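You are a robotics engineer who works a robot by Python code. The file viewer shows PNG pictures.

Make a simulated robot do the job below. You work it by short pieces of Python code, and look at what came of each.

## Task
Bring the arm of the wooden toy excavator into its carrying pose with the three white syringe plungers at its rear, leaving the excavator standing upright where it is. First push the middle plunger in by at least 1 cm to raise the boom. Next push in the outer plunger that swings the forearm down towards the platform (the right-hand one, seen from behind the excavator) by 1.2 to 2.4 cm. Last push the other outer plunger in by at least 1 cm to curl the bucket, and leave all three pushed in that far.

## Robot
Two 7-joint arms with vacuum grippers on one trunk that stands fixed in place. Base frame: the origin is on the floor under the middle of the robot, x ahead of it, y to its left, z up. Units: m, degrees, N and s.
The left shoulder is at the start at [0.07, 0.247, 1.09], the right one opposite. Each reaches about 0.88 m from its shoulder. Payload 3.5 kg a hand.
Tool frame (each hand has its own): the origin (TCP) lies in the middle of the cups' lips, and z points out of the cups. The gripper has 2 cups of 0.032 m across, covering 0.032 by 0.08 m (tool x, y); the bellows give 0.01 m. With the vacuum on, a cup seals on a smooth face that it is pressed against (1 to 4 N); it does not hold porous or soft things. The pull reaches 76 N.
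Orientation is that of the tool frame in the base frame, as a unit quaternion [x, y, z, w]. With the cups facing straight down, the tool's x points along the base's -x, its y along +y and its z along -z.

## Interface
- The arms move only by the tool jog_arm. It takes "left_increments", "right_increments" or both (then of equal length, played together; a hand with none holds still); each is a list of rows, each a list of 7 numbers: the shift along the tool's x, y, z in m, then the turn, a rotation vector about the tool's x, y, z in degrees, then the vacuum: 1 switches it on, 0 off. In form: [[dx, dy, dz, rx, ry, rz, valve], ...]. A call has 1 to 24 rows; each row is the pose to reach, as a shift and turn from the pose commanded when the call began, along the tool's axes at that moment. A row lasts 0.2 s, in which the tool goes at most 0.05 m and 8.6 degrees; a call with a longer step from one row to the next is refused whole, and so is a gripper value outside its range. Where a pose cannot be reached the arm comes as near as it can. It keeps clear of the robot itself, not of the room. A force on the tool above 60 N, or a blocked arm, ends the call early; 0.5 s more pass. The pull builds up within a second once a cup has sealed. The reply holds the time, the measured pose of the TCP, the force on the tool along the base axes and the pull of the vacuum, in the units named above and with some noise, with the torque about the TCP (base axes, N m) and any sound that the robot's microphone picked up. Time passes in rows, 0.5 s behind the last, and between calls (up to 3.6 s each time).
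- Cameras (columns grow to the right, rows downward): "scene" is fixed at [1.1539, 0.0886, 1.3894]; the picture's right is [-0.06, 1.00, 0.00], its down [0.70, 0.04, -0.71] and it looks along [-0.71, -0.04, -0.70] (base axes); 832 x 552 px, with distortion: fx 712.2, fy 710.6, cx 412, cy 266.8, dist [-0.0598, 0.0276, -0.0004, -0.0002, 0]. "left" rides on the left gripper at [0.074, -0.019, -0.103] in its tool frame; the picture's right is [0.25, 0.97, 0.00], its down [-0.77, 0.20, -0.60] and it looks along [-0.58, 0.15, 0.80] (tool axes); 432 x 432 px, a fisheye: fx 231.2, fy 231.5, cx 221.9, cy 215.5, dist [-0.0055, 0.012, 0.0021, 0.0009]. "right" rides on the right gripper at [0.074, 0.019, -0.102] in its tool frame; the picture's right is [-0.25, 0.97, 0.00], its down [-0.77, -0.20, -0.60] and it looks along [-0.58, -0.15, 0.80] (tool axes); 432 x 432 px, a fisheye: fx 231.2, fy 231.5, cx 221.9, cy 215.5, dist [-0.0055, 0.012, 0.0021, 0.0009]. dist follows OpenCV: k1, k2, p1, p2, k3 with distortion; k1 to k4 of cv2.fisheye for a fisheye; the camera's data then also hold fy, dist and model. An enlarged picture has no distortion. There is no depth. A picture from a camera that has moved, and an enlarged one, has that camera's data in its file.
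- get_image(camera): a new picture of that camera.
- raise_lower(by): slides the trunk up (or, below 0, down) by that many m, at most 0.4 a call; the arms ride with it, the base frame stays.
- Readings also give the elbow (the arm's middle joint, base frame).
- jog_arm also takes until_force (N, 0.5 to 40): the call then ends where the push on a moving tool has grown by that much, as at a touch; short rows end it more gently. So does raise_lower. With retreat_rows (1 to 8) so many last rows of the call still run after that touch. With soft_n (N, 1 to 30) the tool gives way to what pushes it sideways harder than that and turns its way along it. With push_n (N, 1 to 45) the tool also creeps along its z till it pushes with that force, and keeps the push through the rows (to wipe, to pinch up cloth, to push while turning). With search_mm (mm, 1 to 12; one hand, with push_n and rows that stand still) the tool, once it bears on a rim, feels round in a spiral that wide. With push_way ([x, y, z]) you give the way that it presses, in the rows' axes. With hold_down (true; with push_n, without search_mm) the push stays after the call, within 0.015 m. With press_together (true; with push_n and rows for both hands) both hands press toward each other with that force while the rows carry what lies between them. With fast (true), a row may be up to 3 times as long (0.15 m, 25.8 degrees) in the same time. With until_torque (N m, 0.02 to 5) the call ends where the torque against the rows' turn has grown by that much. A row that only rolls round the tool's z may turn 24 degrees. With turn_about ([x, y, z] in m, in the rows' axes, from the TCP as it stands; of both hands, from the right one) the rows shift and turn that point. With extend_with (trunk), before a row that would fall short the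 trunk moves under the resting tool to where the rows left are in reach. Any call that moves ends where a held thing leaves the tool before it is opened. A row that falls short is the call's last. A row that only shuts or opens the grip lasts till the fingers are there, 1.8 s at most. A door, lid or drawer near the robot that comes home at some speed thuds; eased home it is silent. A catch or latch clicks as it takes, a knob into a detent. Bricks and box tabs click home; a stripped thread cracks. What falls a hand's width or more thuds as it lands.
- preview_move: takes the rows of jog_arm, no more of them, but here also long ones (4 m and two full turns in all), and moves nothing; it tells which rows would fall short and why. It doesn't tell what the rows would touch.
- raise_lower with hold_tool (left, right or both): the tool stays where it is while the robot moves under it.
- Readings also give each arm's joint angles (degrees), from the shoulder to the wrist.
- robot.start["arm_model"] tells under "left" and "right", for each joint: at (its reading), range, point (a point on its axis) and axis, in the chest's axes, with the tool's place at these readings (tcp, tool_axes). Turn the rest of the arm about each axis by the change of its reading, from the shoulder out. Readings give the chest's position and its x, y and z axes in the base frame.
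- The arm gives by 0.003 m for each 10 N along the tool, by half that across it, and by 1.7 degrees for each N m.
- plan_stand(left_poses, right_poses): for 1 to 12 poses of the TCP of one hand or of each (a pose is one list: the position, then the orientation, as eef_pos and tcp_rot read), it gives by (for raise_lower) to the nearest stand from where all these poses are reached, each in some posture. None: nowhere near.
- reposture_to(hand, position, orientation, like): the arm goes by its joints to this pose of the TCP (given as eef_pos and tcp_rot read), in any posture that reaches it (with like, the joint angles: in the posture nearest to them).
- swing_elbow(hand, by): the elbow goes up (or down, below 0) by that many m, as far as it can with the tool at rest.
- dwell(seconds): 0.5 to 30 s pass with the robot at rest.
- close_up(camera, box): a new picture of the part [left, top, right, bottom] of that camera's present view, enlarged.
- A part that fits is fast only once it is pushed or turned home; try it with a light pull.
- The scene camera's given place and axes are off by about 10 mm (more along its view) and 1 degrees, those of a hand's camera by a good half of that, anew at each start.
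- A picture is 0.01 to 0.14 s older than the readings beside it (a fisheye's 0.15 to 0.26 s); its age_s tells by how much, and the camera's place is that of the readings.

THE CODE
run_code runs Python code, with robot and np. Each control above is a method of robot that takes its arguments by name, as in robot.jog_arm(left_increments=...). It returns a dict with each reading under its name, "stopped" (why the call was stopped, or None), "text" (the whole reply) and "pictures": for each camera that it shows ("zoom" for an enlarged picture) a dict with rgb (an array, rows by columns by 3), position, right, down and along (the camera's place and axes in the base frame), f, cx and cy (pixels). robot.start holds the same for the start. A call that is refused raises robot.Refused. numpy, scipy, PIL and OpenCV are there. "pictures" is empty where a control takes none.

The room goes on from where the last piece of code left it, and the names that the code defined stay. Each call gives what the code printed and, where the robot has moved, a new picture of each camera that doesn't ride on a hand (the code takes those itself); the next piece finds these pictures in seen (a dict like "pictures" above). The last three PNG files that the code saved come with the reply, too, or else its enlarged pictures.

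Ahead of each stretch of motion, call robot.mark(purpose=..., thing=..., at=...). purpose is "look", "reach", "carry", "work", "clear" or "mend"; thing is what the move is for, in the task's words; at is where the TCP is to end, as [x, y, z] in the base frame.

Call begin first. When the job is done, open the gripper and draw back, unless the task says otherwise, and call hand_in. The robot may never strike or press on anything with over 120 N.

Request:
begin()

```text
The code runs in /workdir/runs/start0.
clock: 0.0
left_eef_pos: [0.4136, 0.2683, 0.9782]
left_tcp_rot: [0.0, 1.0, -0.001, 0.001]
left_ft_force: [0.4, 0.1, 1.0]
left_ft_torque: [0.01, 0.01, 0.0]
left_pull: 0.1
left_joint angles: [164.2, 1.7, -2.8, 129.2, 1.0, -34.9, -3.7]
left_elbow: [0.1993, 0.2574, 1.4226]
right_eef_pos: [0.6182, -0.1426, 0.9746]
right_tcp_rot: [0.0, 1.0, 0.0, 0.0]
right_ft_force: [0.4, 0.5, 0.0]
right_ft_torque: [-0.01, 0.0, -0.01]
right_pull: 0.0
right_joint angles: [134.8, -0.5, 22.3, 80.5, 26.3, -53.5, -5.3]
right_elbow: [0.3441, -0.2328, 1.322]
trunk travel left (down, up): [-0.586, 0.254]
chest position: [0.0005, 0.0001, 1.0893]
chest axes: [[1.0, 0.0004, -0.0002], [-0.0004, 1.0, 0.0], [0.0002, 0.0, 1.0]]
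at 0 s; pictures: scene
```

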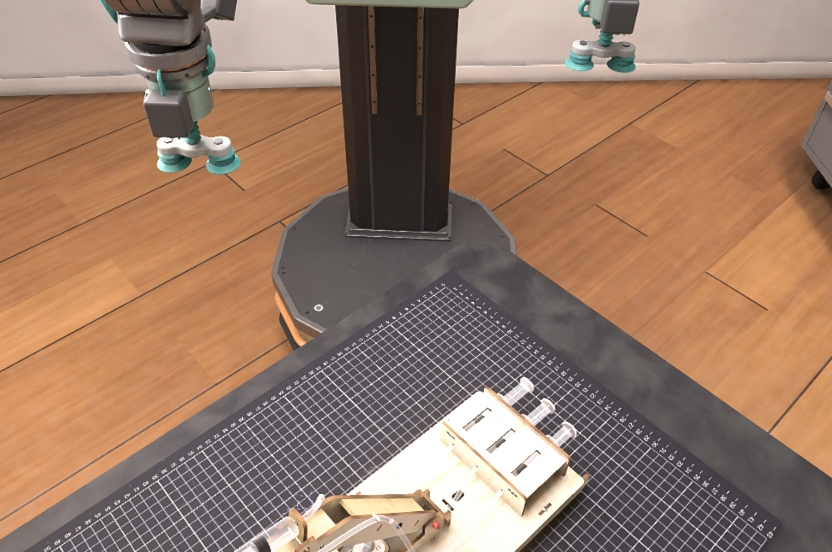

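```python
from PIL import Image
import json
print({k:v for k,v in robot.start.items() if k not in('pictures',)})
def save(p,name,scale=1):
    im=Image.fromarray(np.asarray(p['rgb']).astype('uint8'))
    if scale!=1: im=im.resize((int(im.width*scale),int(im.height*scale)),Image.LANCZOS)
    im.save(name)
def info(p): print({k:v for k,v in p.items() if k!='rgb'}, np.asarray(p['rgb']).shape)
z=robot.close_up(camera='scene',box=[420,350,620,550]); Z0=z['pictures']['zoom']; save(Z0,'z0.png'); info(Z0)
L0=robot.get_image(camera='left')['pictures']['left']; save(L0,'l0.png',2); info(L0)
R0=robot.get_image(camera='right')['pictures']['right']; save(R0,'r0.png',2); info(R0)
S0=robot.start['pictures']['scene']; info(S0)
```

```text
{'stopped': None, 'text': 'clock: 0.0\nleft_eef_pos: [0.4136, 0.2683, 0.9782]\nleft_tcp_rot: [0.0, 1.0, -0.001, 0.001]\nleft_ft_force: [0.4, 0.1, 1.0]\nleft_ft_torque: [0.01, 0.01, 0.0]\nleft_pull: 0.1\nleft_joint angles: [164.2, 1.7, -2.8, 129.2, 1.0, -34.9, -3.7]\nleft_elbow: [0.1993, 0.2574, 1.4226]\nright_eef_pos: [0.6182, -0.1426, 0.9746]\nright_tcp_rot: [0.0, 1.0, 0.0, 0.0]\nright_ft_force: [0.4, 0.5, 0.0]\nright_ft_torque: [-0.01, 0.0, -0.01]\nright_pull: 0.0\nright_joint angles: [134.8, -0.5, 22.3, 80.5, 26.3, -53.5, -5.3]\nright_elbow: [0.3441, -0.2328, 1.322]\ntrunk travel left (down, up): [-0.586, 0.254]\nchest position: [0.0005, 0.0001, 1.0893]\nchest axes: [[1.0, 0.0004, -0.0002], [-0.0004, 1.0, 0.0], [0.0002, 0.0, 1.0]]', 'clock': 0.0, 'left_eef_pos': [0.4136, 0.2683, 0.9782], 'left_tcp_rot': [0.0, 1.0, -0.001, 0.001], 'left_ft_force': [0.4, 0.1, 1.0], 'left_ft_torque': [0.01, 0.01, 0.0], 'left_pull': 0.1, 'left_joint angles': [164.2, 1.7, -2.8, 129.2, 1.0, -34.9, -3.7], 'left_elbow': [0.1993, 0.2574, 1.4226], 'right_eef_pos': [0.6182, -0.1426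, 0.9746], 'right_tcp_rot': [0.0, 1.0, 0.0, 0.0], 'right_ft_force': [0.4, 0.5, 0.0], 'right_ft_torque': [-0.01, 0.0, -0.01], 'right_pull': 0.0, 'right_joint angles': [134.8, -0.5, 22.3, 80.5, 26.3, -53.5, -5.3], 'right_elbow': [0.3441, -0.2328, 1.322], 'trunk travel left (down, up)': [-0.586, 0.254], 'chest position': [0.0005, 0.0001, 1.0893], 'chest axes': [[1.0, 0.0004, -0.0002], [-0.0004, 1.0, 0.0], [0.0002, 0.0, 1.0]], 'arm_model': {'left': {'at': [164.16, 1.69, -2.79, 129.2, 1.03, -34.89, -3.72], 'range': [[-66.0, 170.0], [-23.0, 147.0], [-147.0, 147.0], [2.0, 144.0], [-84.0, 84.0], [-115.0, 115.0], [-172.0, 172.0]], 'point': [[0.0698, 0.1742, 0.0001], [0.0698, 0.2467, 0.0001], [0.0991, 0.2498, 0.1032], [0.1971, 0.2587, 0.3351], [0.369, 0.2652, 0.143], [0.4134, 0.2681, 0.0793], [0.4134, 0.2681, 0.0243]], 'axis': [[0.0, -1.0, 0.0], [-0.9621, 0.0, 0.2727], [-0.2726, -0.0294, -0.9617], [-0.0548, 0.9984, -0.015], [0.8183, 0.0535, 0.5722], [0.0651, -0.9979, 0.0002], [-0.0003, 0.0002, 1.0]], 'slides': [False, False, False, False, False, False, False], 'tcp': [0.4134, 0.2681, -0.1107], 'tool_axes': [[-1.0, -0.0003, -0.0003], [-0.0003, 1.0, -0.0002], [0.0003, -0.0002, -1.0]]}, 'right': {'at': [134.84, -0.47, 22.31, 80.48, 26.34, -53.54, -5.28], 'range': [[-66.0, 170.0], [-23.0, 147.0], [-147.0, 147.0], [2.0, 144.0], [-84.0, 84.0], [-115.0, 115.0], [-172.0, 172.0]], 'point': [[0.0698, -0.1742, 0.0001], [0.0698, -0.2468, 0.0001], [0.1458, -0.2459, 0.0757], [0.3433, -0.232, 0.2316], [0.5559, -0.1375, 0.1203], [0.6181, -0.1432, 0.0741], [0.6181, -0.1432, 0.0191]], 'axis': [[0.0, -1.0, 0.0], [0.7053, 0.0, -0.7089], [0.7089, 0.0082, 0.7053], [-0.2732, 0.9251, 0.2638], [-0.5916, 0.0547, -0.8044], [-0.0917, -0.9958, -0.0002], [0.0002, 0.0002, -1.0]], 'slides': [False, False, False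, False, False, False, False], 'tcp': [0.6182, -0.1432, -0.1159], 'tool_axes': [[-1.0, -0.0004, -0.0002], [-0.0004, 1.0, 0.0002], [0.0002, 0.0002, -1.0]]}}}
{'position': array([1.1539, 0.0886, 1.3894]), 'right': array([-0.0571,  0.9984,  0.    ]), 'down': array([ 0.7022,  0.0401, -0.7109]), 'along': array([-0.7097, -0.0406, -0.7033]), 'f': 1918.1, 'cx': 121.0, 'cy': -225.0, 'age_s': 0.121} (550, 832, 3)
{'position': array([0.3408, 0.2497, 1.0816]), 'right': array([-0.253 ,  0.9675, -0.001 ]), 'down': array([0.7707, 0.2021, 0.6043]), 'along': array([ 0.5848,  0.1521, -0.7967]), 'f': 231.2, 'cx': 221.9, 'cy': 215.5, 'fy': 231.5, 'dist': array([-0.0055,  0.012 ,  0.0021,  0.0009]), 'model': 'fisheye', 'age_s': 0.203} (432, 432, 3)
{'position': array([ 0.5437, -0.1245,  1.0774]), 'right': array([2.506e-01, 9.681e-01, 2.000e-04]), 'down': array([ 0.771 , -0.1998,  0.6047]), 'along': array([ 0.5854, -0.1513, -0.7965]), 'f': 231.2, 'cx': 221.9, 'cy': 215.5, 'fy': 231.5, 'dist': array([-0.0055,  0.012 ,  0.0021,  0.0009]), 'model': 'fisheye', 'age_s': 0.185} (432, 432, 3)
{'position': array([1.1539, 0.0886, 1.3894]), 'right': array([-0.0571,  0.9984,  0.    ]), 'down': array([ 0.7022,  0.0401, -0.7109]), 'along': array([-0.7097, -0.0406, -0.7033]), 'f': 712.2, 'cx': 412.0, 'cy': 266.8, 'fy': 710.6, 'dist': array([-0.0598,  0.0276, -0.0004, -0.0002,  0.    ]), 'model': 'radial', 'age_s': 0.121} (552, 832, 3)
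at 0 s; pictures: z0.png, l0.png, r0.png
```

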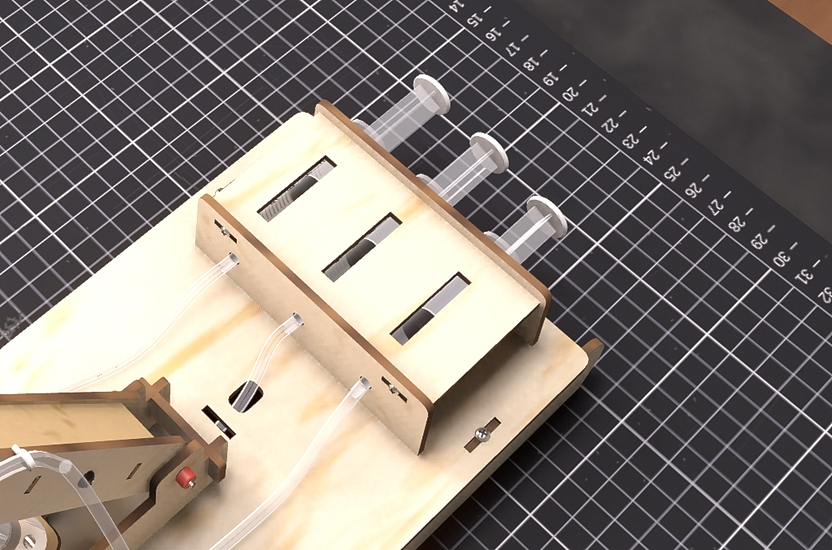

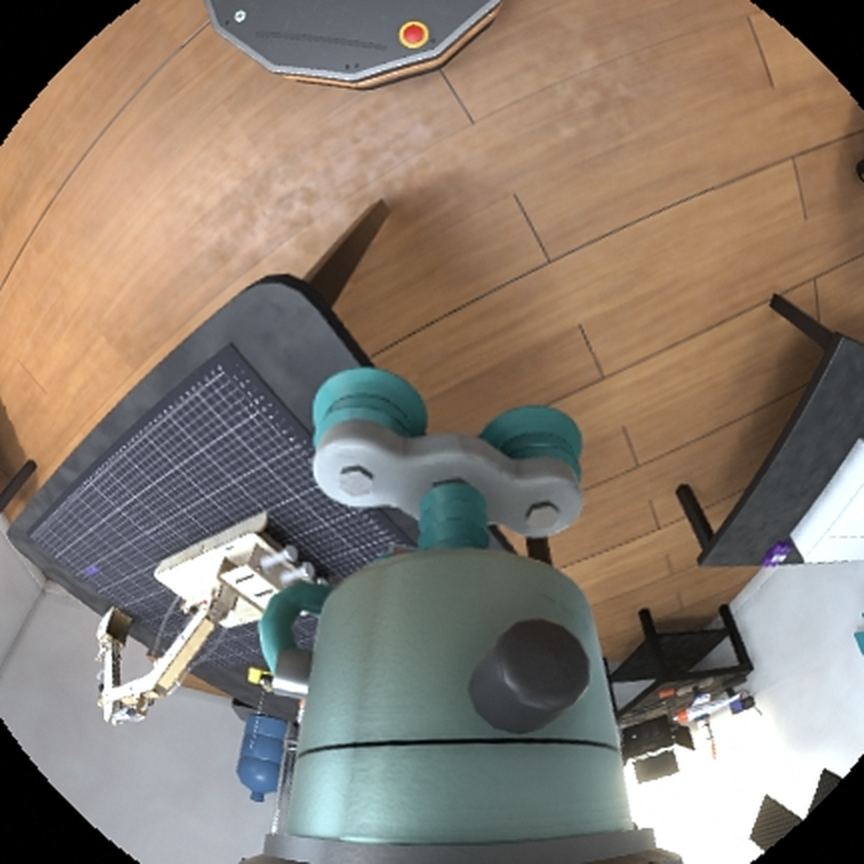

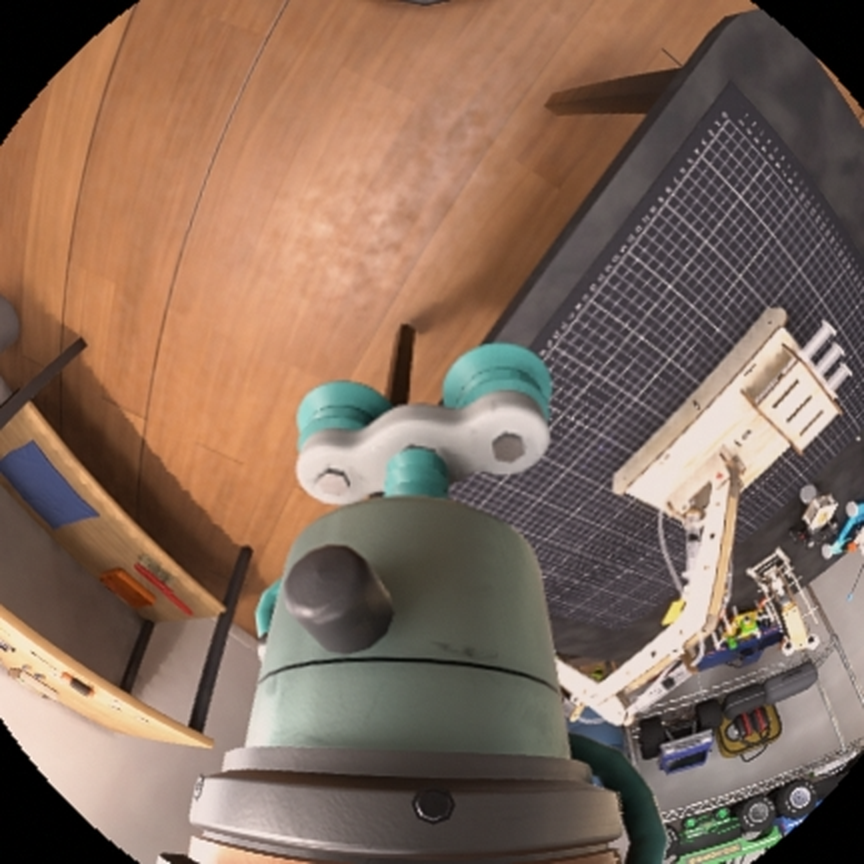

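```python
ZL=robot.close_up(camera='left',box=[70,235,170,335])['pictures']['zoom']; save(ZL,'zl.png'); info(ZL)
ZR=robot.close_up(camera='right',box=[335,140,432,245])['pictures']['zoom']; save(ZR,'zr.png'); info(ZR)
ZS=robot.close_up(camera='scene',box=[470,365,600,465])['pictures']['zoom']; save(ZS,'zs.png'); info(ZS)
```

```text
{'position': array([0.3408, 0.2497, 1.0816]), 'right': array([-0.253 ,  0.9675, -0.001 ]), 'down': array([0.7707, 0.2021, 0.6043]), 'along': array([ 0.5848,  0.1521, -0.7967]), 'f': 678.5, 'cx': 587.1, 'cy': -44.1, 'age_s': 0.203} (432, 432, 3)
{'position': array([ 0.5437, -0.1245,  1.0774]), 'right': array([2.506e-01, 9.681e-01, 2.000e-04]), 'down': array([ 0.771 , -0.1998,  0.6047]), 'along': array([ 0.5854, -0.1513, -0.7965]), 'f': 536.5, 'cx': -287.2, 'cy': 296.5, 'age_s': 0.185} (432, 432, 3)
{'position': array([1.1539, 0.0886, 1.3894]), 'right': array([-0.0571,  0.9984,  0.    ]), 'down': array([ 0.7022,  0.0401, -0.7109]), 'along': array([-0.7097, -0.0406, -0.7033]), 'f': 3850.8, 'cx': -253.9, 'cy': -533.3, 'age_s': 0.121} (550, 832, 3)
at 0 s; pictures: zl.png, zr.png, zs.png
```

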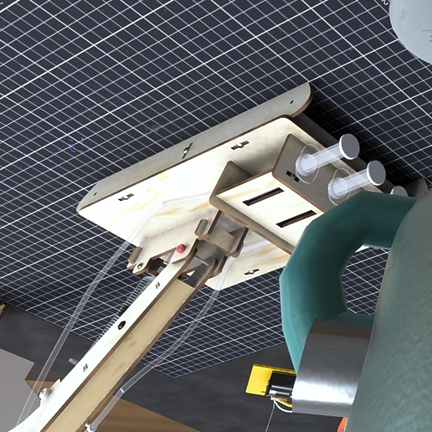

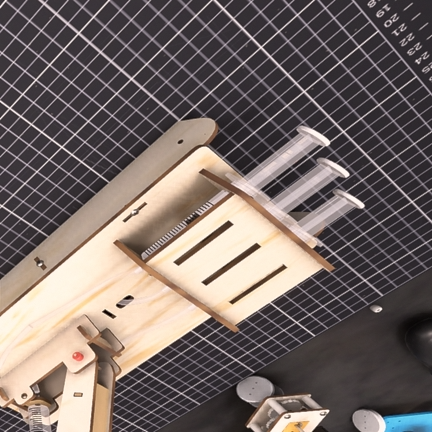

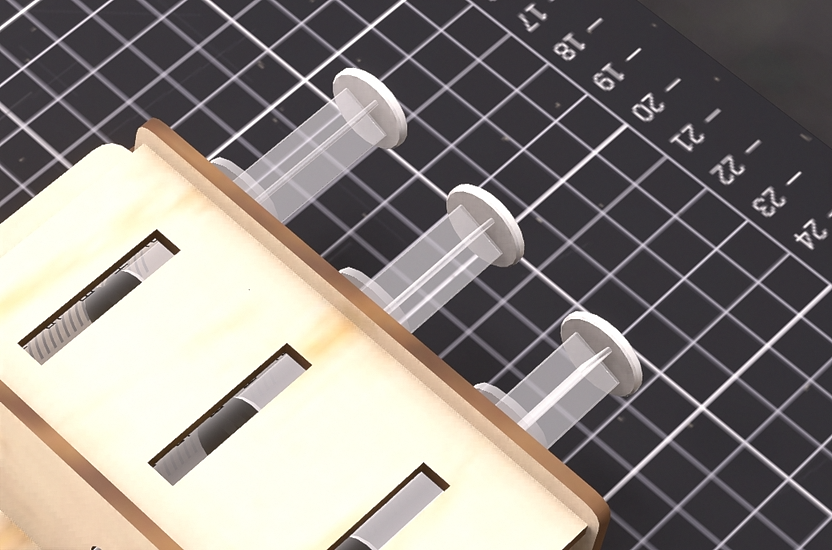

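```python
import cv2
from scipy.spatial.transform import Rotation as Rot
from scipy.optimize import least_squares
np.set_printoptions(precision=4,suppress=True,linewidth=150)
def camR(p): return np.array([p['right'],p['down'],p['along']]).T
def ray(p,uv):
    m=p.get('model')
    K=np.array([[p['f'],0,p['cx']],[0,p.get('fy',p['f']),p['cy']],[0,0,1.]])
    pt=np.array(uv,float).reshape(1,1,2)
    if m=='fisheye': n=cv2.fisheye.undistortPoints(pt,K,np.array(p['dist'],float)).ravel()
    elif m=='radial': n=cv2.undistortPoints(pt,K,np.array(p['dist'],float)).ravel()
    else: n=np.array([(uv[0]-p['cx'])/K[0,0],(uv[1]-p['cy'])/K[1,1]])
    d=camR(p)@np.array([n[0],n[1],1]); return np.array(p['position'],float),d/np.linalg.norm(d)
def proj(p,X):
    X=np.atleast_2d(np.array(X,float)); c=(X-np.array(p['position']))@camR(p)
    K=np.array([[p['f'],0,p['cx']],[0,p.get('fy',p['f']),p['cy']],[0,0,1.]])
    m=p.get('model')
    if m=='fisheye':
        r=np.hypot(c[:,0],c[:,1]); th=np.arctan2(r,c[:,2]); k=p['dist']
        td=th*(1+k[0]*th**2+k[1]*th**4+k[2]*th**6+k[3]*th**8)
        o=np.c_[K[0,0]*td*c[:,0]/r+K[0,2],K[1,1]*td*c[:,1]/r+K[1,2]]
    elif m=='radial': o=cv2.projectPoints(c,np.zeros(3),np.zeros(3),K,np.array(p['dist'],float))[0].reshape(-1,2)
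    else: o=np.c_[K[0,0]*c[:,0]/c[:,2]+K[0,2],K[1,1]*c[:,1]/c[:,2]+K[1,2]]
    return o
def tri(obs):
    A=np.zeros((3,3));b=np.zeros(3);rs=[]
    for p,uv in obs:
        o,d=ray(p,uv);M=np.eye(3)-np.outer(d,d);A+=M;b+=M@o;rs.append((o,M))
    X=np.linalg.solve(A,b); return X,np.array([np.linalg.norm(M@(X-o)) for o,M in rs])
def onz(p,uv,z):
    o,d=ray(p,uv); return o+d*(z-o[2])/d[2]
pts={'h1':[(ZS,(372,107)),(ZL,(349,146)),(ZR,(314,135))],
'h2':[(ZS,(487,224)),(ZL,(376,173)),(ZR,(333,166))],
'h3':[(ZS,(603,353)),(ZR,(350,197))],
'rearwall top1':[(Z0,(322,102)),(ZR,(202,171)),(ZL,(290,135))],
'frontwall top1':[(Z0,(204,196)),(ZR,(116,242))],
'rearwall top3':[(Z0,(549,293)),(ZR,(333,269))],
'frontwall top3':[(Z0,(432,405)),(ZR,(237,331))],
'slot1':[(Z0,(296,189)),(ZR,(204,243)),(ZL,(263,197))],
'slot2':[(Z0,(362,247)),(ZR,(231,264)),(ZL,(296,219))],
'slot3':[(Z0,(430,308)),(ZR,(258,284))],
}
for k,v in pts.items(): print(k,*tri(v))
for n,p in (('zl2',ZL),('zr2',ZR)): save(p,n+'.png',2.5)
```

```text
h1 [0.7303 0.1806 0.7978] [0.0082 0.0134 0.0149]
h2 [0.7545 0.1998 0.7975] [0.0079 0.0139 0.0155]
h3 [0.775  0.2121 0.7925] [0.0092 0.0092]
rearwall top1 [0.7385 0.1372 0.7928] [0.013  0.0203 0.016 ]
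frontwall top1 [0.7729 0.0863 0.7921] [0.0117 0.0117]
rearwall top3 [0.8151 0.2056 0.8085] [0.0095 0.0095]
frontwall top3 [0.8564 0.1642 0.808 ] [0.0089 0.0089]
slot1 [0.7818 0.1294 0.8106] [0.0072 0.0141 0.0142]
slot2 [0.8033 0.1512 0.8101] [0.0071 0.0147 0.0142]
slot3 [0.8196 0.1668 0.8049] [0.0082 0.0082]
at 0 s; pictures: zl2.png, zr2.png
```

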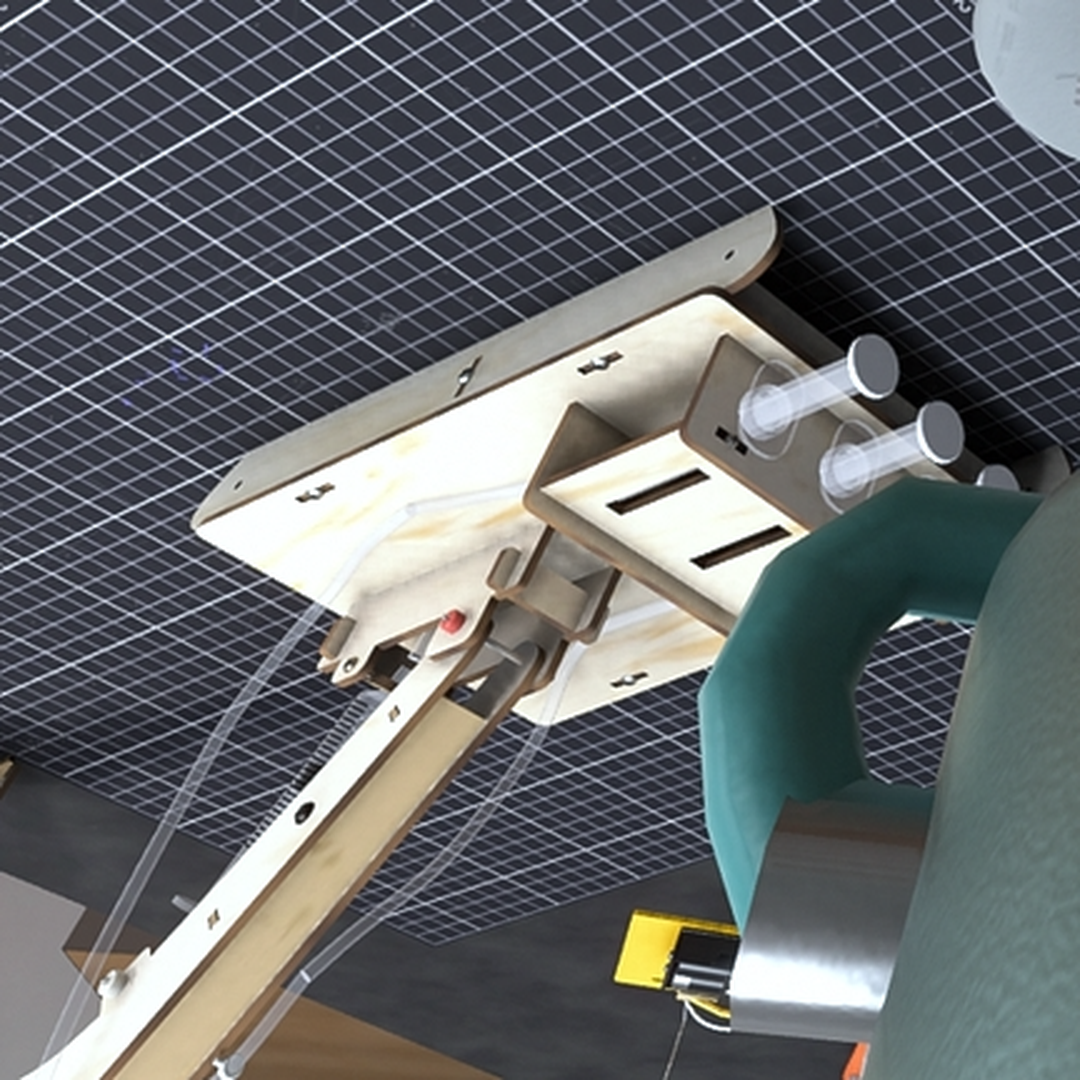

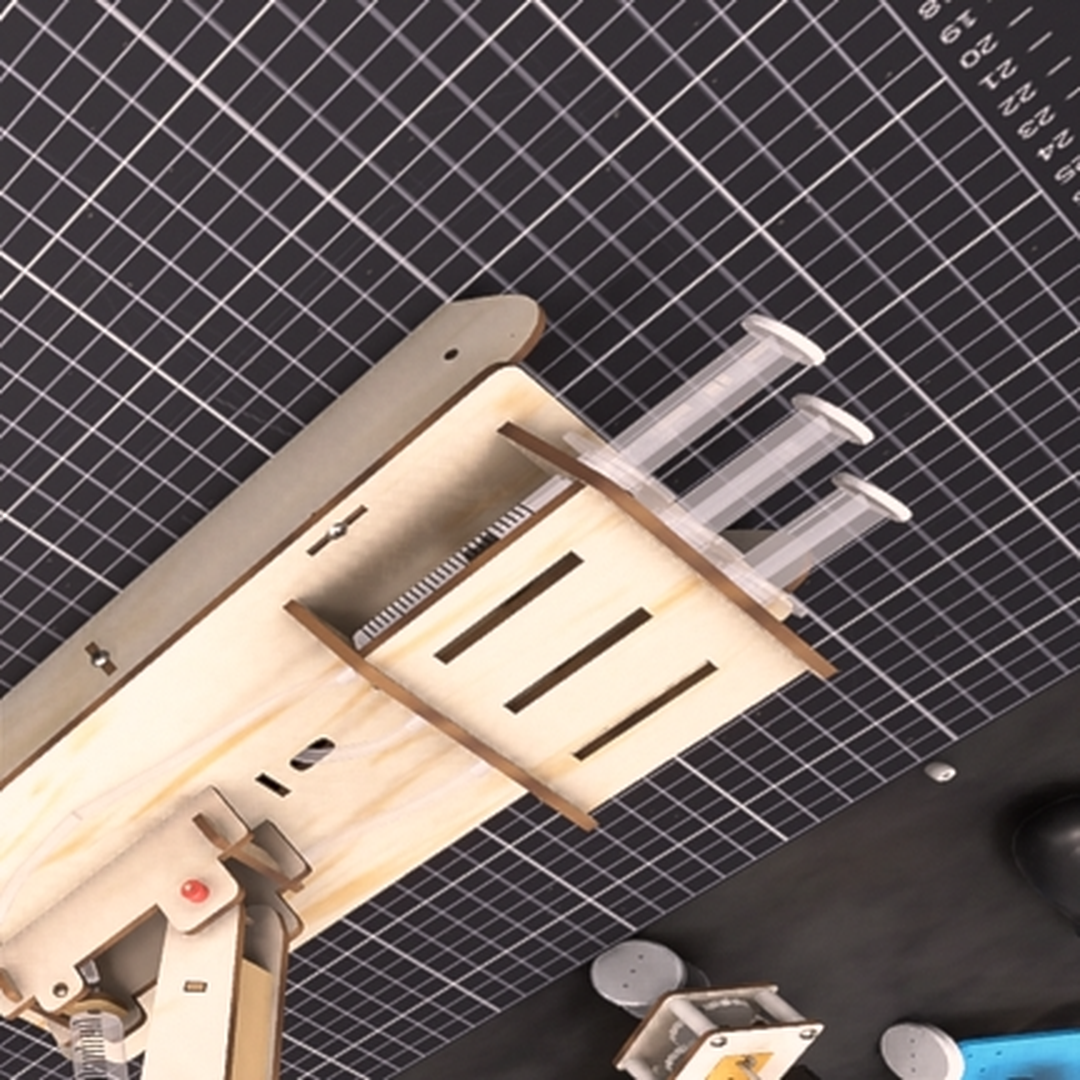

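```python
def cu(cam,box,name=None,scale=1):
    p=robot.close_up(camera=cam,box=box)['pictures']['zoom']
    if name: save(p,name,scale)
    return p
SGR=cu('scene',[130,95,270,188],'sgr.png')
SGL=cu('scene',[530,0,670,93],'sgl.png')
SM=cu('scene',[340,260,560,406],'sm.png')
```

```text
at 0 s; pictures: sgr.png, sgl.png, sm.png
```

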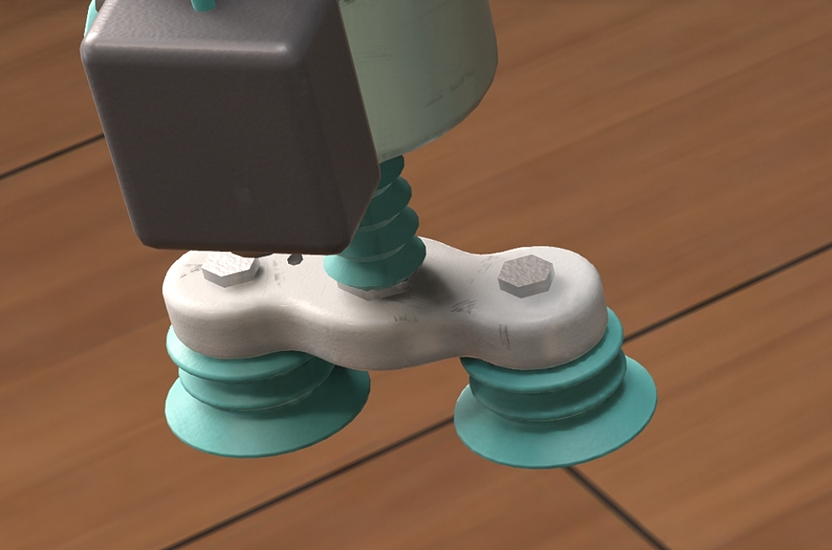

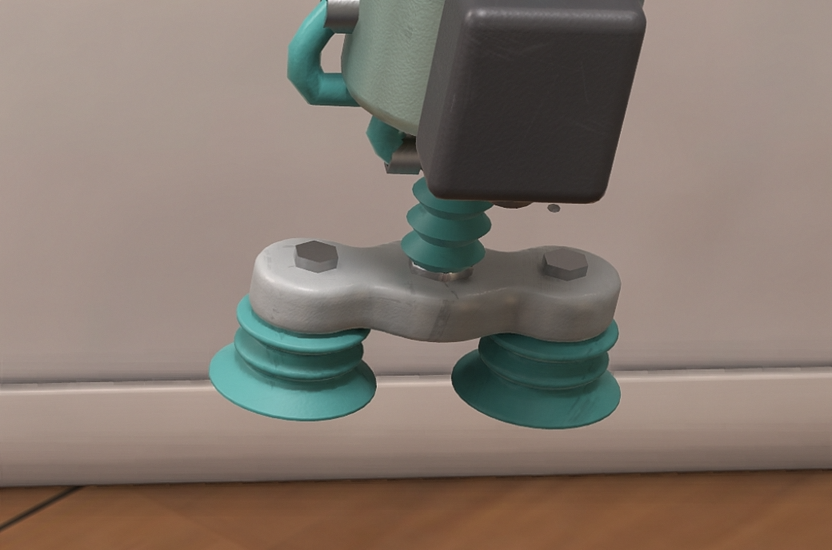

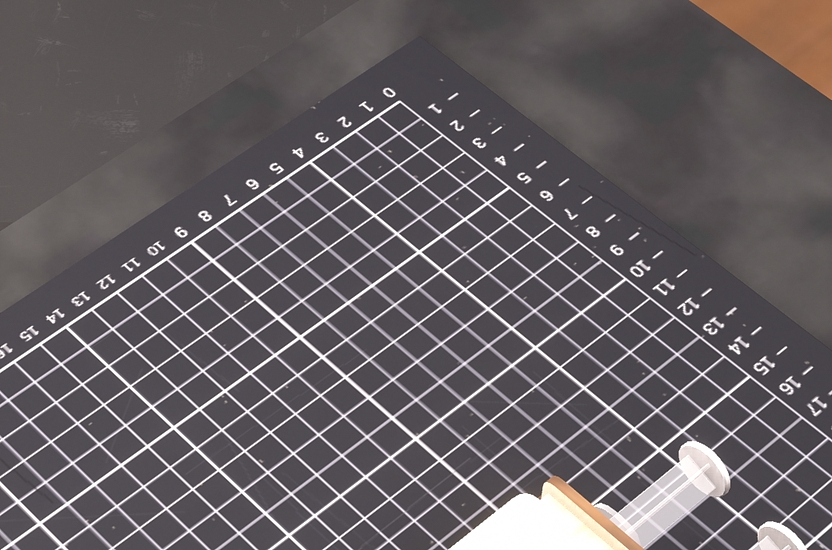

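```python
st=robot.start
def pose(r,h): return np.array(r[h+'_eef_pos'],float),Rot.from_quat(r[h+'_tcp_rot']).as_matrix()
def cupcirc(P,R,s,n=60,rad=.016,z=0):
    a=np.linspace(0,2*np.pi,n); return P+(np.c_[rad*np.cos(a),s*.024+rad*np.sin(a),0*a+z])@R.T
def overlay(p,curves,name,scale=1,col=(255,0,0)):
    im=cv2.resize(np.asarray(p['rgb']).astype('uint8'),None,fx=scale,fy=scale,interpolation=cv2.INTER_CUBIC)
    for c in curves:
        uv=(proj(p,c)+.5)*scale-.5
        if len(uv)==1: cv2.drawMarker(im,tuple(int(round(v)) for v in uv[0]),col,cv2.MARKER_CROSS,12,1)
        else: cv2.polylines(im,[np.round(uv*16).astype(np.int32)],False,col,1,cv2.LINE_AA,4)
    if name: Image.fromarray(im).save(name)
    return im
PL0,RL0=pose(st,'left');PR0,RR0=pose(st,'right')
a=overlay(SGR,[cupcirc(PR0,RR0,s) for s in(-1,1)],None); b=overlay(SGL,[cupcirc(PL0,RL0,s) for s in(-1,1)],None)
Image.fromarray(np.vstack([a,b])).save('a.png')
LC=cu('left',[145,150,305,310]); RC=cu('right',[135,135,295,295])
a=overlay(LC,[cupcirc(PL0,RL0,s) for s in(-1,1)],None,2); b=overlay(RC,[cupcirc(PR0,RR0,s) for s in(-1,1)],None,2)
Image.fromarray(np.hstack([a,b])).save('b.png')
LM=cu('left',[55,160,175,280]); RM=cu('right',[300,30,432,162])
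Image.fromarray(np.hstack([overlay(LM,[],None,2),overlay(RM,[],None,2)])).save('c.png')
```

```text
at 0 s; pictures: a.png, b.png, c.png
```

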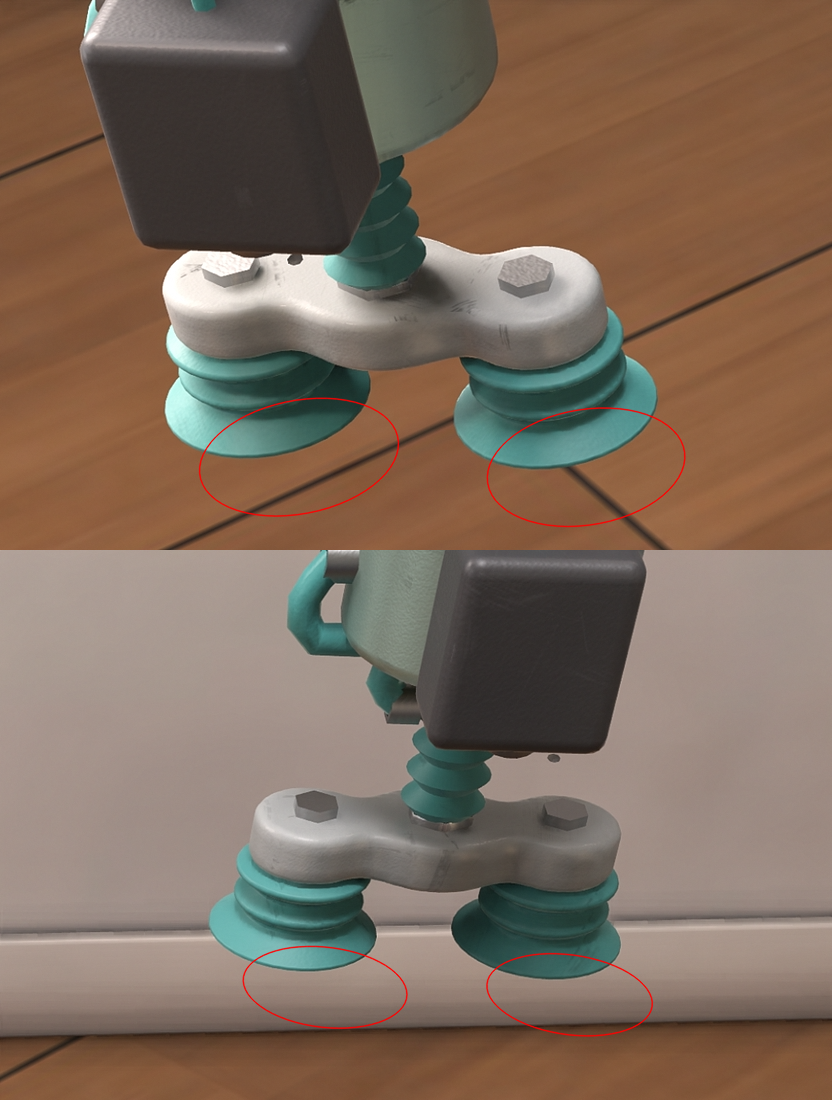

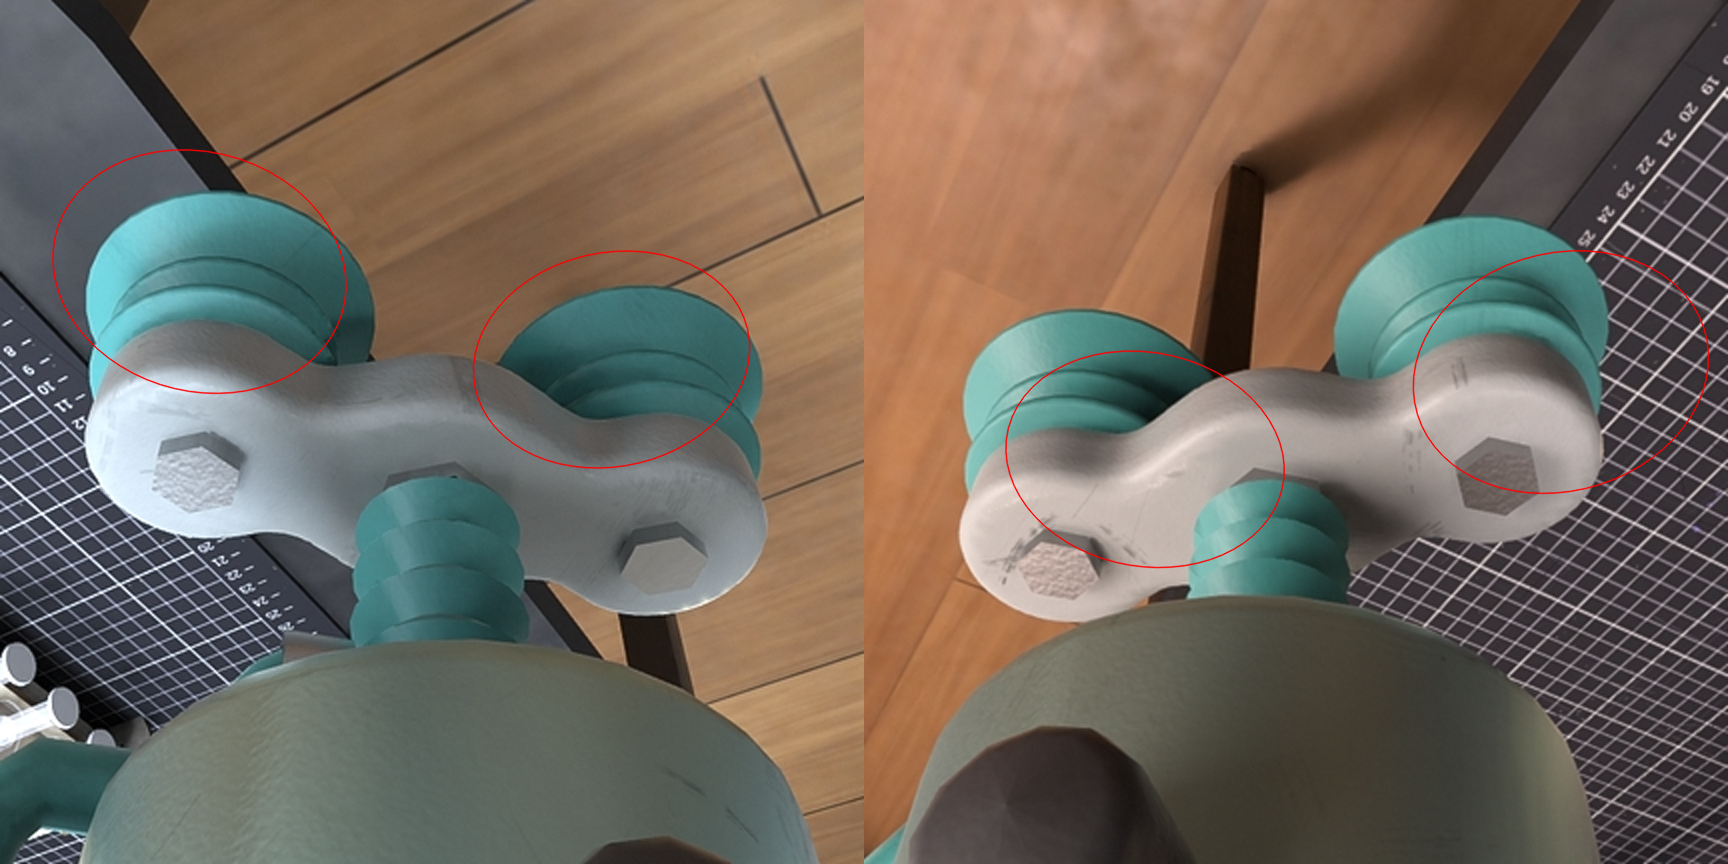

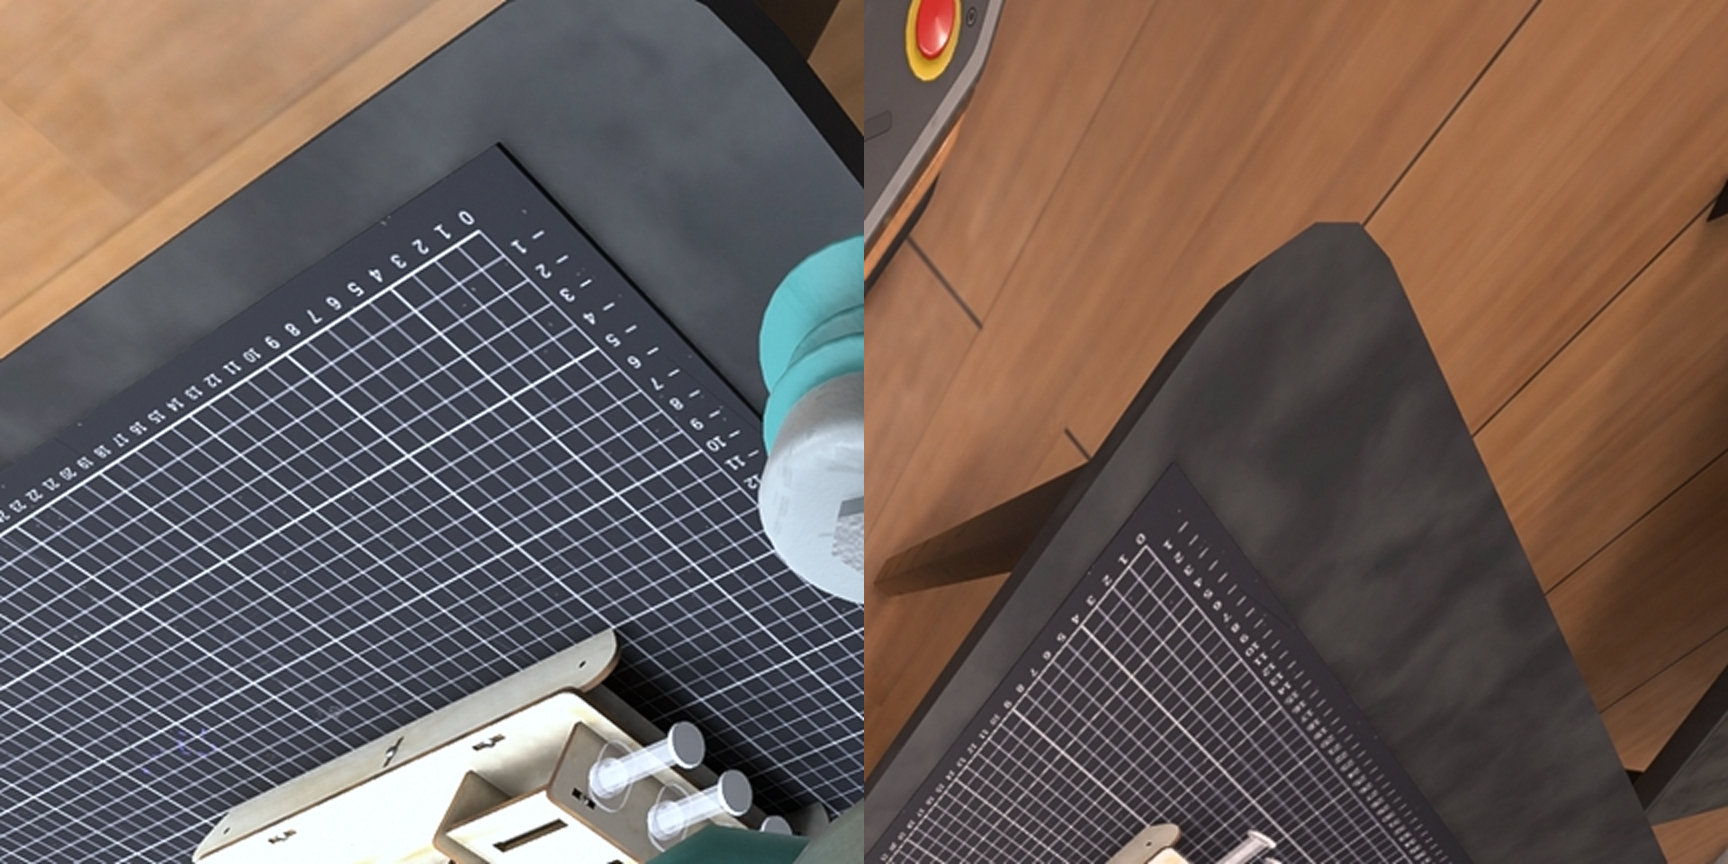

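```python
from scipy.ndimage import map_coordinates
def teal(p):
    a=np.asarray(p['rgb']).astype(float); return ((a[...,1]+a[...,2])/2-a[...,0])/(a.sum(2)/3+10)
def rimpts(p,cen,a0,a1,rmin,rmax,n=24,th=.25):
    t=teal(p);out=[]
    for a in np.radians(np.linspace(a0,a1,n)):
        r=np.arange(rmin,rmax,.1);x=cen[0]+r*np.cos(a);y=cen[1]+r*np.sin(a)
        v=map_coordinates(t,[y,x],order=1); i=np.where(v>th)[0]
        if len(i) and i[-1]<len(r)-5: out.append((x[i[-1]],y[i[-1]]))
    return np.array(out)
rims=[('s',SGR,'R',-1,rimpts(SGR,(267,397),-10,180,30,115)),('s',SGR,'R',1,rimpts(SGR,(556,407),-20,190,30,115)),
('s',SGL,'L',-1,rimpts(SGL,(292,378),0,190,25,100)),('s',SGL,'L',1,rimpts(SGL,(536,387),-5,200,25,100)),
('l',LC,'L',-1,rimpts(LC,(115,156),185,365,30,85,th=.3)),('l',LC,'L',1,rimpts(LC,(314,196),205,355,30,85)),
('r',RC,'R',-1,rimpts(RC,(115,208),185,325,30,85)),('r',RC,'R',1,rimpts(RC,(303,165),175,355,30,85))]
def corr(p,x):  # x: rotvec(cam axes, rad), shift (cam axes)
    R=camR(p); U,_,Vt=np.linalg.svd(R); R=U@Vt
    R2=R@Rot.from_rotvec(x[:3]).as_matrix(); q=dict(p); q['position']=np.array(p['position'])+R@x[3:6]
    q['right'],q['down'],q['along']=R2.T; return q
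IDX={'s':slice(0,6),'l':slice(6,12),'r':slice(12,18)}
h=lambda u,v,s:((u+.5)/s-.5,(v+.5)/s-.5)
free={'h1':[('s',ZS,(371,107)),('l',ZL,h(873,367,2.5)),('r',ZR,h(785,338,2.5))],
'h2':[('s',ZS,(486,224)),('l',ZL,h(940,433,2.5)),('r',ZR,h(833,417,2.5))],
'h3':[('s',ZS,(602,353)),('r',ZR,h(872,495,2.5))],
'slot1':[('s',Z0,(296,189)),('r',ZR,h(509,607,2.5)),('l',ZL,h(658,492,2.5))],
'slot2':[('s',Z0,(362,247)),('r',ZR,h(578,660,2.5)),('l',ZL,h(741,547,2.5))],
'slot3':[('s',Z0,(430,308)),('r',ZR,h(646,710,2.5))],
'orig':[('s',SM,(400,101)),('l',LM,h(480,231,2)),('r',RM,h(1147-864,546,2))],
'matc':[('s',SM,(422,35)),('l',LM,h(498,143,2)),('r',RM,h(1174-864,462,2))]}
matm=[]
def rimres(x):
    out=[]
    for c,p,hd,s,uv in rims:
        q=corr(p,x[IDX[c]]);P,R=(PL0,RL0) if hd=='L' else (PR0,RR0)
        o=q['position'];d=np.c_[(uv[:,0]-q['cx'])/q['f'],(uv[:,1]-q['cy'])/q['f'],np.ones(len(uv))]@camR(q).T
        o=R.T@(o-P);d=d@R;X=o+d*((-0.0003-o[2])/d[:,2])[:,None]
        out.append((np.hypot(X[:,0],X[:,1]-s*.024)-.016-x[19])/(.001 if c=='s' else .0006))
    return np.concatenate(out)
def rays(q,uv):
    d=np.c_[(uv[:,0]-q['cx'])/q['f'],(uv[:,1]-q['cy'])/q['f'],np.ones(len(uv))]@camR(q).T; return q['position'],d/np.linalg.norm(d,axis=1)[:,None]
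def onzs(q,uv,z):
    o,d=rays(q,uv);return o+d*((z-o[2])/d[:,2])[:,None]
def res(x):
    out=[x[0:3]/np.radians(.7),x[3:6]/np.array([.007,.007,.012]),x[6:9]/np.radians(.5),x[9:12]/.005,x[12:15]/np.radians(.5),x[15:18]/.005,[x[19]/.0003],rimres(x)]
    for k,v in free.items():
        ob=[(corr(p,x[IDX[c]]),uv) for c,p,uv in v];X,_=tri(ob)
        for q,uv in ob:
            o,d=ray(q,uv);out.append(np.cross(d,X-o)/.0007)
        if k in('orig','matc'): out.append([(X[2]-x[18])/.001])
    for c1,p1,u1,c2,p2,u2 in matm:
        out.append(((onzs(corr(p1,x[IDX[c1]]),u1,x[18])-onzs(corr(p2,x[IDX[c2]]),u2,x[18]))[:,:2]/.0005).ravel())
    return np.concatenate(out)
x0=np.zeros(20);x0[18]=.74
sol=least_squares(res,x0,x_scale=.01,loss='soft_l1');xc=sol.x
def rep(sol):
    xc=sol.x; sd=np.sqrt(np.diag(np.linalg.inv(sol.jac.T@sol.jac)))
    for c in 'slr': print(c,np.degrees(xc[IDX[c]][:3]),xc[IDX[c]][3:]*1e3,'sd',np.degrees(sd[IDX[c]][:3]),sd[IDX[c]][3:]*1e3)
    print(xc[18:],sd[18:],sol.cost,np.abs(rimres(xc)).mean())
    for k,v in free.items(): print(k,*tri([(corr(p,xc[IDX[c]]),uv) for c,p,uv in v]))
rep(sol)
C=lambda c,p:corr(p,xc[IDX[c]])
```

```text
s [-3.438   1.5882 -0.6136] [-15.7033 -51.7287   4.3278] sd [0.5332 0.3488 0.1724] [4.8188 6.9284 2.7751]
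l [-0.7772 -1.1497 -0.2021] [ 0.2733 -5.3929 -5.3658] sd [0.4635 0.2182 0.217 ] [0.5386 1.0329 0.7398]
r [0.1552 2.5711 0.8079] [  1.5218   5.9649 -13.2031] sd [0.4338 0.3228 0.2339] [0.8197 1.0082 0.8542]
[0.7689 0.0004] [0.0017 0.0002] 600.4223103270106 3.4972279293478183
h1 [0.724  0.1843 0.819 ] [0.0005 0.0006 0.0005]
h2 [0.7477 0.2031 0.8195] [0.0008 0.0009 0.0005]
h3 [0.7729 0.2218 0.8201] [0.0003 0.0003]
slot1 [0.774  0.133  0.8317] [0.0008 0.0003 0.0009]
slot2 [0.795  0.1546 0.8321] [0.0002 0.0001 0.0003]
slot3 [0.8162 0.1763 0.8327] [0.0002 0.0002]
orig [0.5587 0.1045 0.7697] [0.0004 0.0001 0.0004]
matc [0.5285 0.1109 0.7681] [0.0002 0.0002 0.0003]
at 0 s; pictures: none, as the robot has not moved
```

```python
def showrims(name):
    ims=[]
    for i in range(0,8,2):
        c,p,hd,_,_=rims[i];P,R=(PL0,RL0) if hd=='L' else (PR0,RR0);sc=1 if c=='s' else 832/432
        im=overlay(C(c,p),[cupcirc(P,R,s) for s in(-1,1)],None,sc)
        for j in(i,i+1):
            for u in rims[j][4]: cv2.circle(im,tuple(int(round(v)) for v in (u+.5)*sc-.5),2,(255,255,0),-1)
        ims.append(im[:550])
    Image.fromarray(np.vstack([np.hstack(ims[:2]),np.hstack(ims[2:])])).save(name)
showrims('a.png')
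for p in (SGR,SGL,LC,RC): info(p)
```

```text
{'position': array([1.1539, 0.0886, 1.3894]), 'right': array([-0.0571,  0.9984,  0.    ]), 'down': array([ 0.7022,  0.0401, -0.7109]), 'along': array([-0.7097, -0.0406, -0.7033]), 'f': 4129.6, 'cx': 1655.9, 'cy': 1009.6, 'age_s': 0.121} (550, 832, 3)
{'position': array([1.1539, 0.0886, 1.3894]), 'right': array([-0.0571,  0.9984,  0.    ]), 'down': array([ 0.7022,  0.0401, -0.7109]), 'along': array([-0.7097, -0.0406, -0.7033]), 'f': 4074.2, 'cx': -672.3, 'cy': 1551.8, 'age_s': 0.121} (550, 832, 3)
{'position': array([0.3408, 0.2497, 1.0816]), 'right': array([-0.253 ,  0.9675, -0.001 ]), 'down': array([0.7707, 0.2021, 0.6043]), 'along': array([ 0.5848,  0.1521, -0.7967]), 'f': 563.0, 'cx': 206.7, 'cy': 173.8, 'age_s': 0.203} (432, 432, 3)
{'position': array([ 0.5437, -0.1245,  1.0774]), 'right': array([0.2506, 0.9681, 0.0002]), 'down': array([ 0.771 , -0.1998,  0.6047]), 'along': array([ 0.5854, -0.1513, -0.7965]), 'f': 569.2, 'cx': 236.0, 'cy': 217.2, 'age_s': 0.185} (432, 432, 3)
at 0 s; pictures: a.png
```

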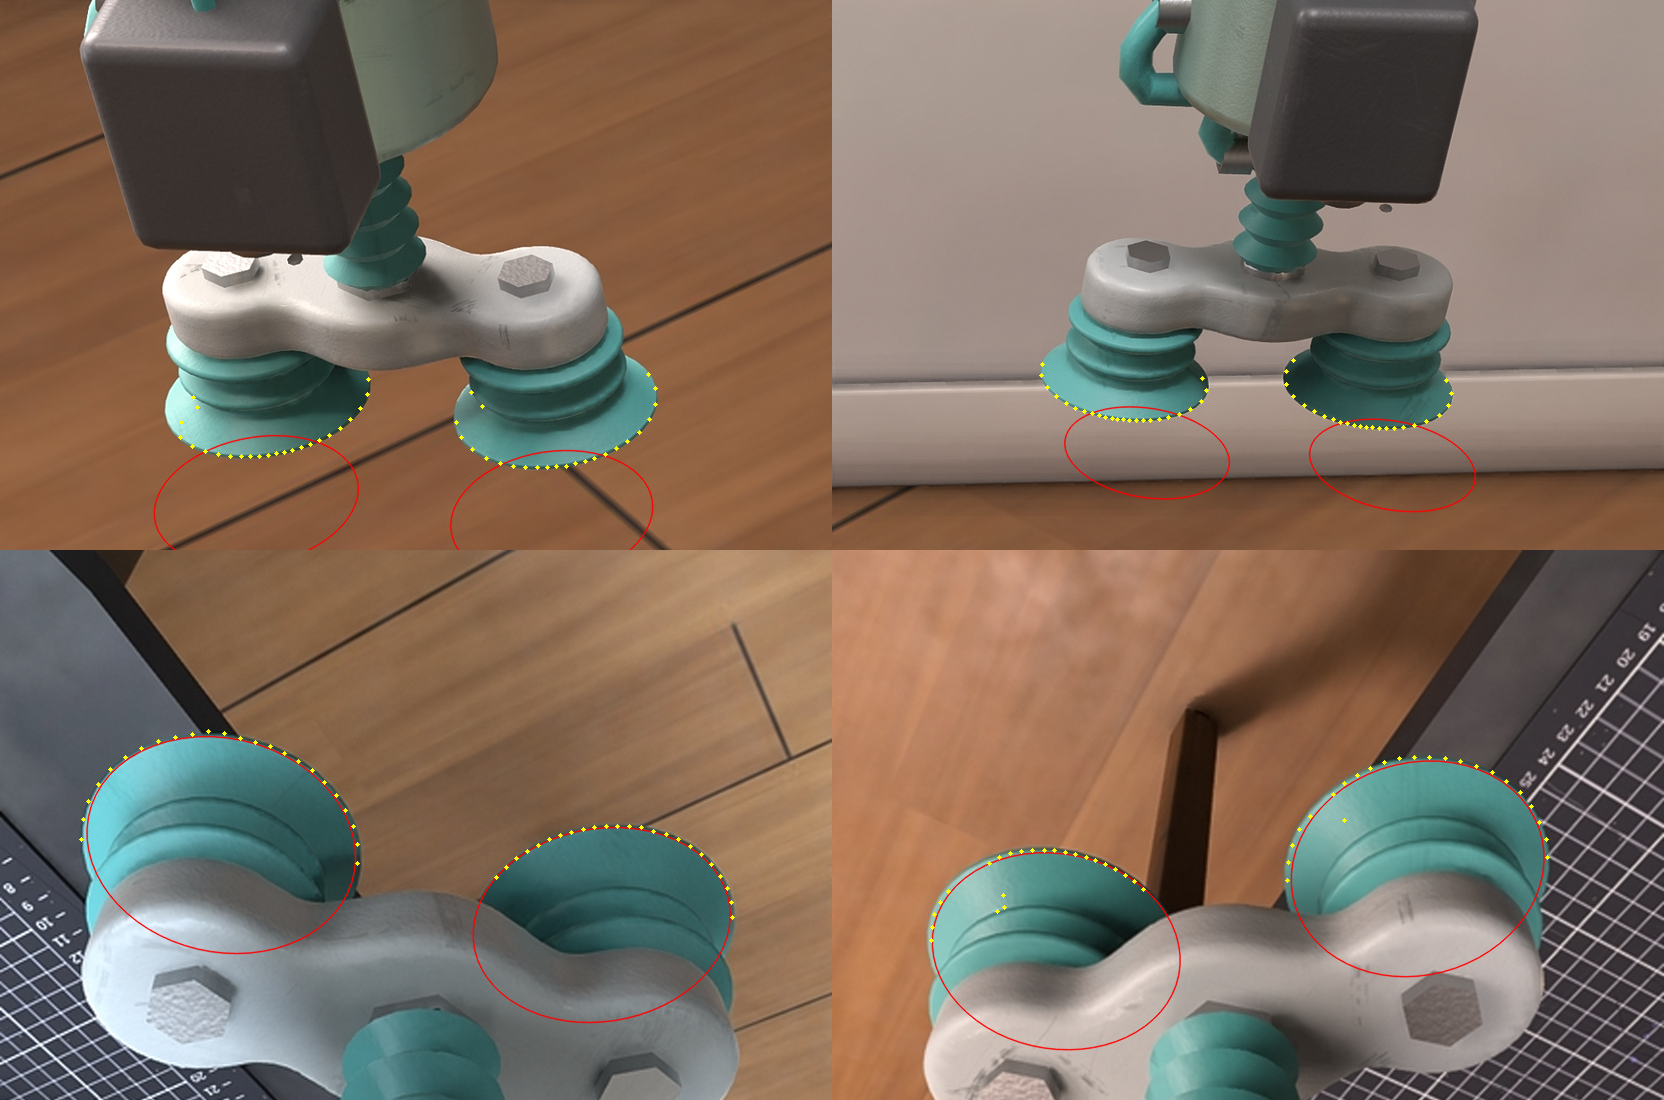

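```python
rims[0]=('s',SGR,'R',-1,rimpts(SGR,(267,397),-10,180,30,115,th=.05));rims[1]=('s',SGR,'R',1,rimpts(SGR,(556,407),-20,190,30,115,th=.05))
rims[2]=('s',SGL,'L',-1,rimpts(SGL,(292,378),0,190,25,100,th=.1));rims[3]=('s',SGL,'L',1,rimpts(SGL,(536,387),-5,200,25,100,th=.1))
rims[6]=('r',RC,'R',-1,rimpts(RC,(115,208),185,325,30,85,th=.05));rims[7]=('r',RC,'R',1,rimpts(RC,(303,165),175,355,30,85,th=.15))
x0=np.zeros(20);x0[18]=.76;x0[0]=-0.013;x0[1]=0.007
sol=least_squares(res,x0,x_scale=.01,loss='soft_l1');xc=sol.x;rep(sol);showrims('a.png')
```

```text
s [-0.7792  0.3536  0.0446] [ 1.0099  0.509  -3.3329] sd [0.265  0.2135 0.0885] [3.0315 3.3713 1.3997]
l [ 0.561  -0.1534 -0.0325] [-2.0299 -2.482  -4.7251] sd [0.3226 0.1558 0.1892] [0.4017 0.7278 0.6554]
r [-0.0418  0.5569  0.2779] [  6.7691   5.6122 -12.0559] sd [0.3325 0.1994 0.1875] [0.5312 0.7668 0.7083]
[0.7531 0.0003] [0.0014 0.0001] 8.670360482705014 0.09275574368493354
h1 [0.7344 0.186  0.7988] [0.0002 0.0001 0.0001]
h2 [0.7589 0.2052 0.7987] [0.0002 0.0001 0.0002]
h3 [0.7846 0.2235 0.7985] [0.0002 0.0002]
slot1 [0.7862 0.1343 0.8114] [0.0004 0.0003 0.0003]
slot2 [0.808  0.1563 0.8113] [0.0001 0.0001 0.0001]
slot3 [0.8298 0.1782 0.8115] [0.0002 0.0002]
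orig [0.5619 0.1032 0.7535] [0.0005 0.0002 0.0004]
matc [0.5309 0.1095 0.7526] [0.0002 0.0003 0.0003]
at 0 s; pictures: a.png
```

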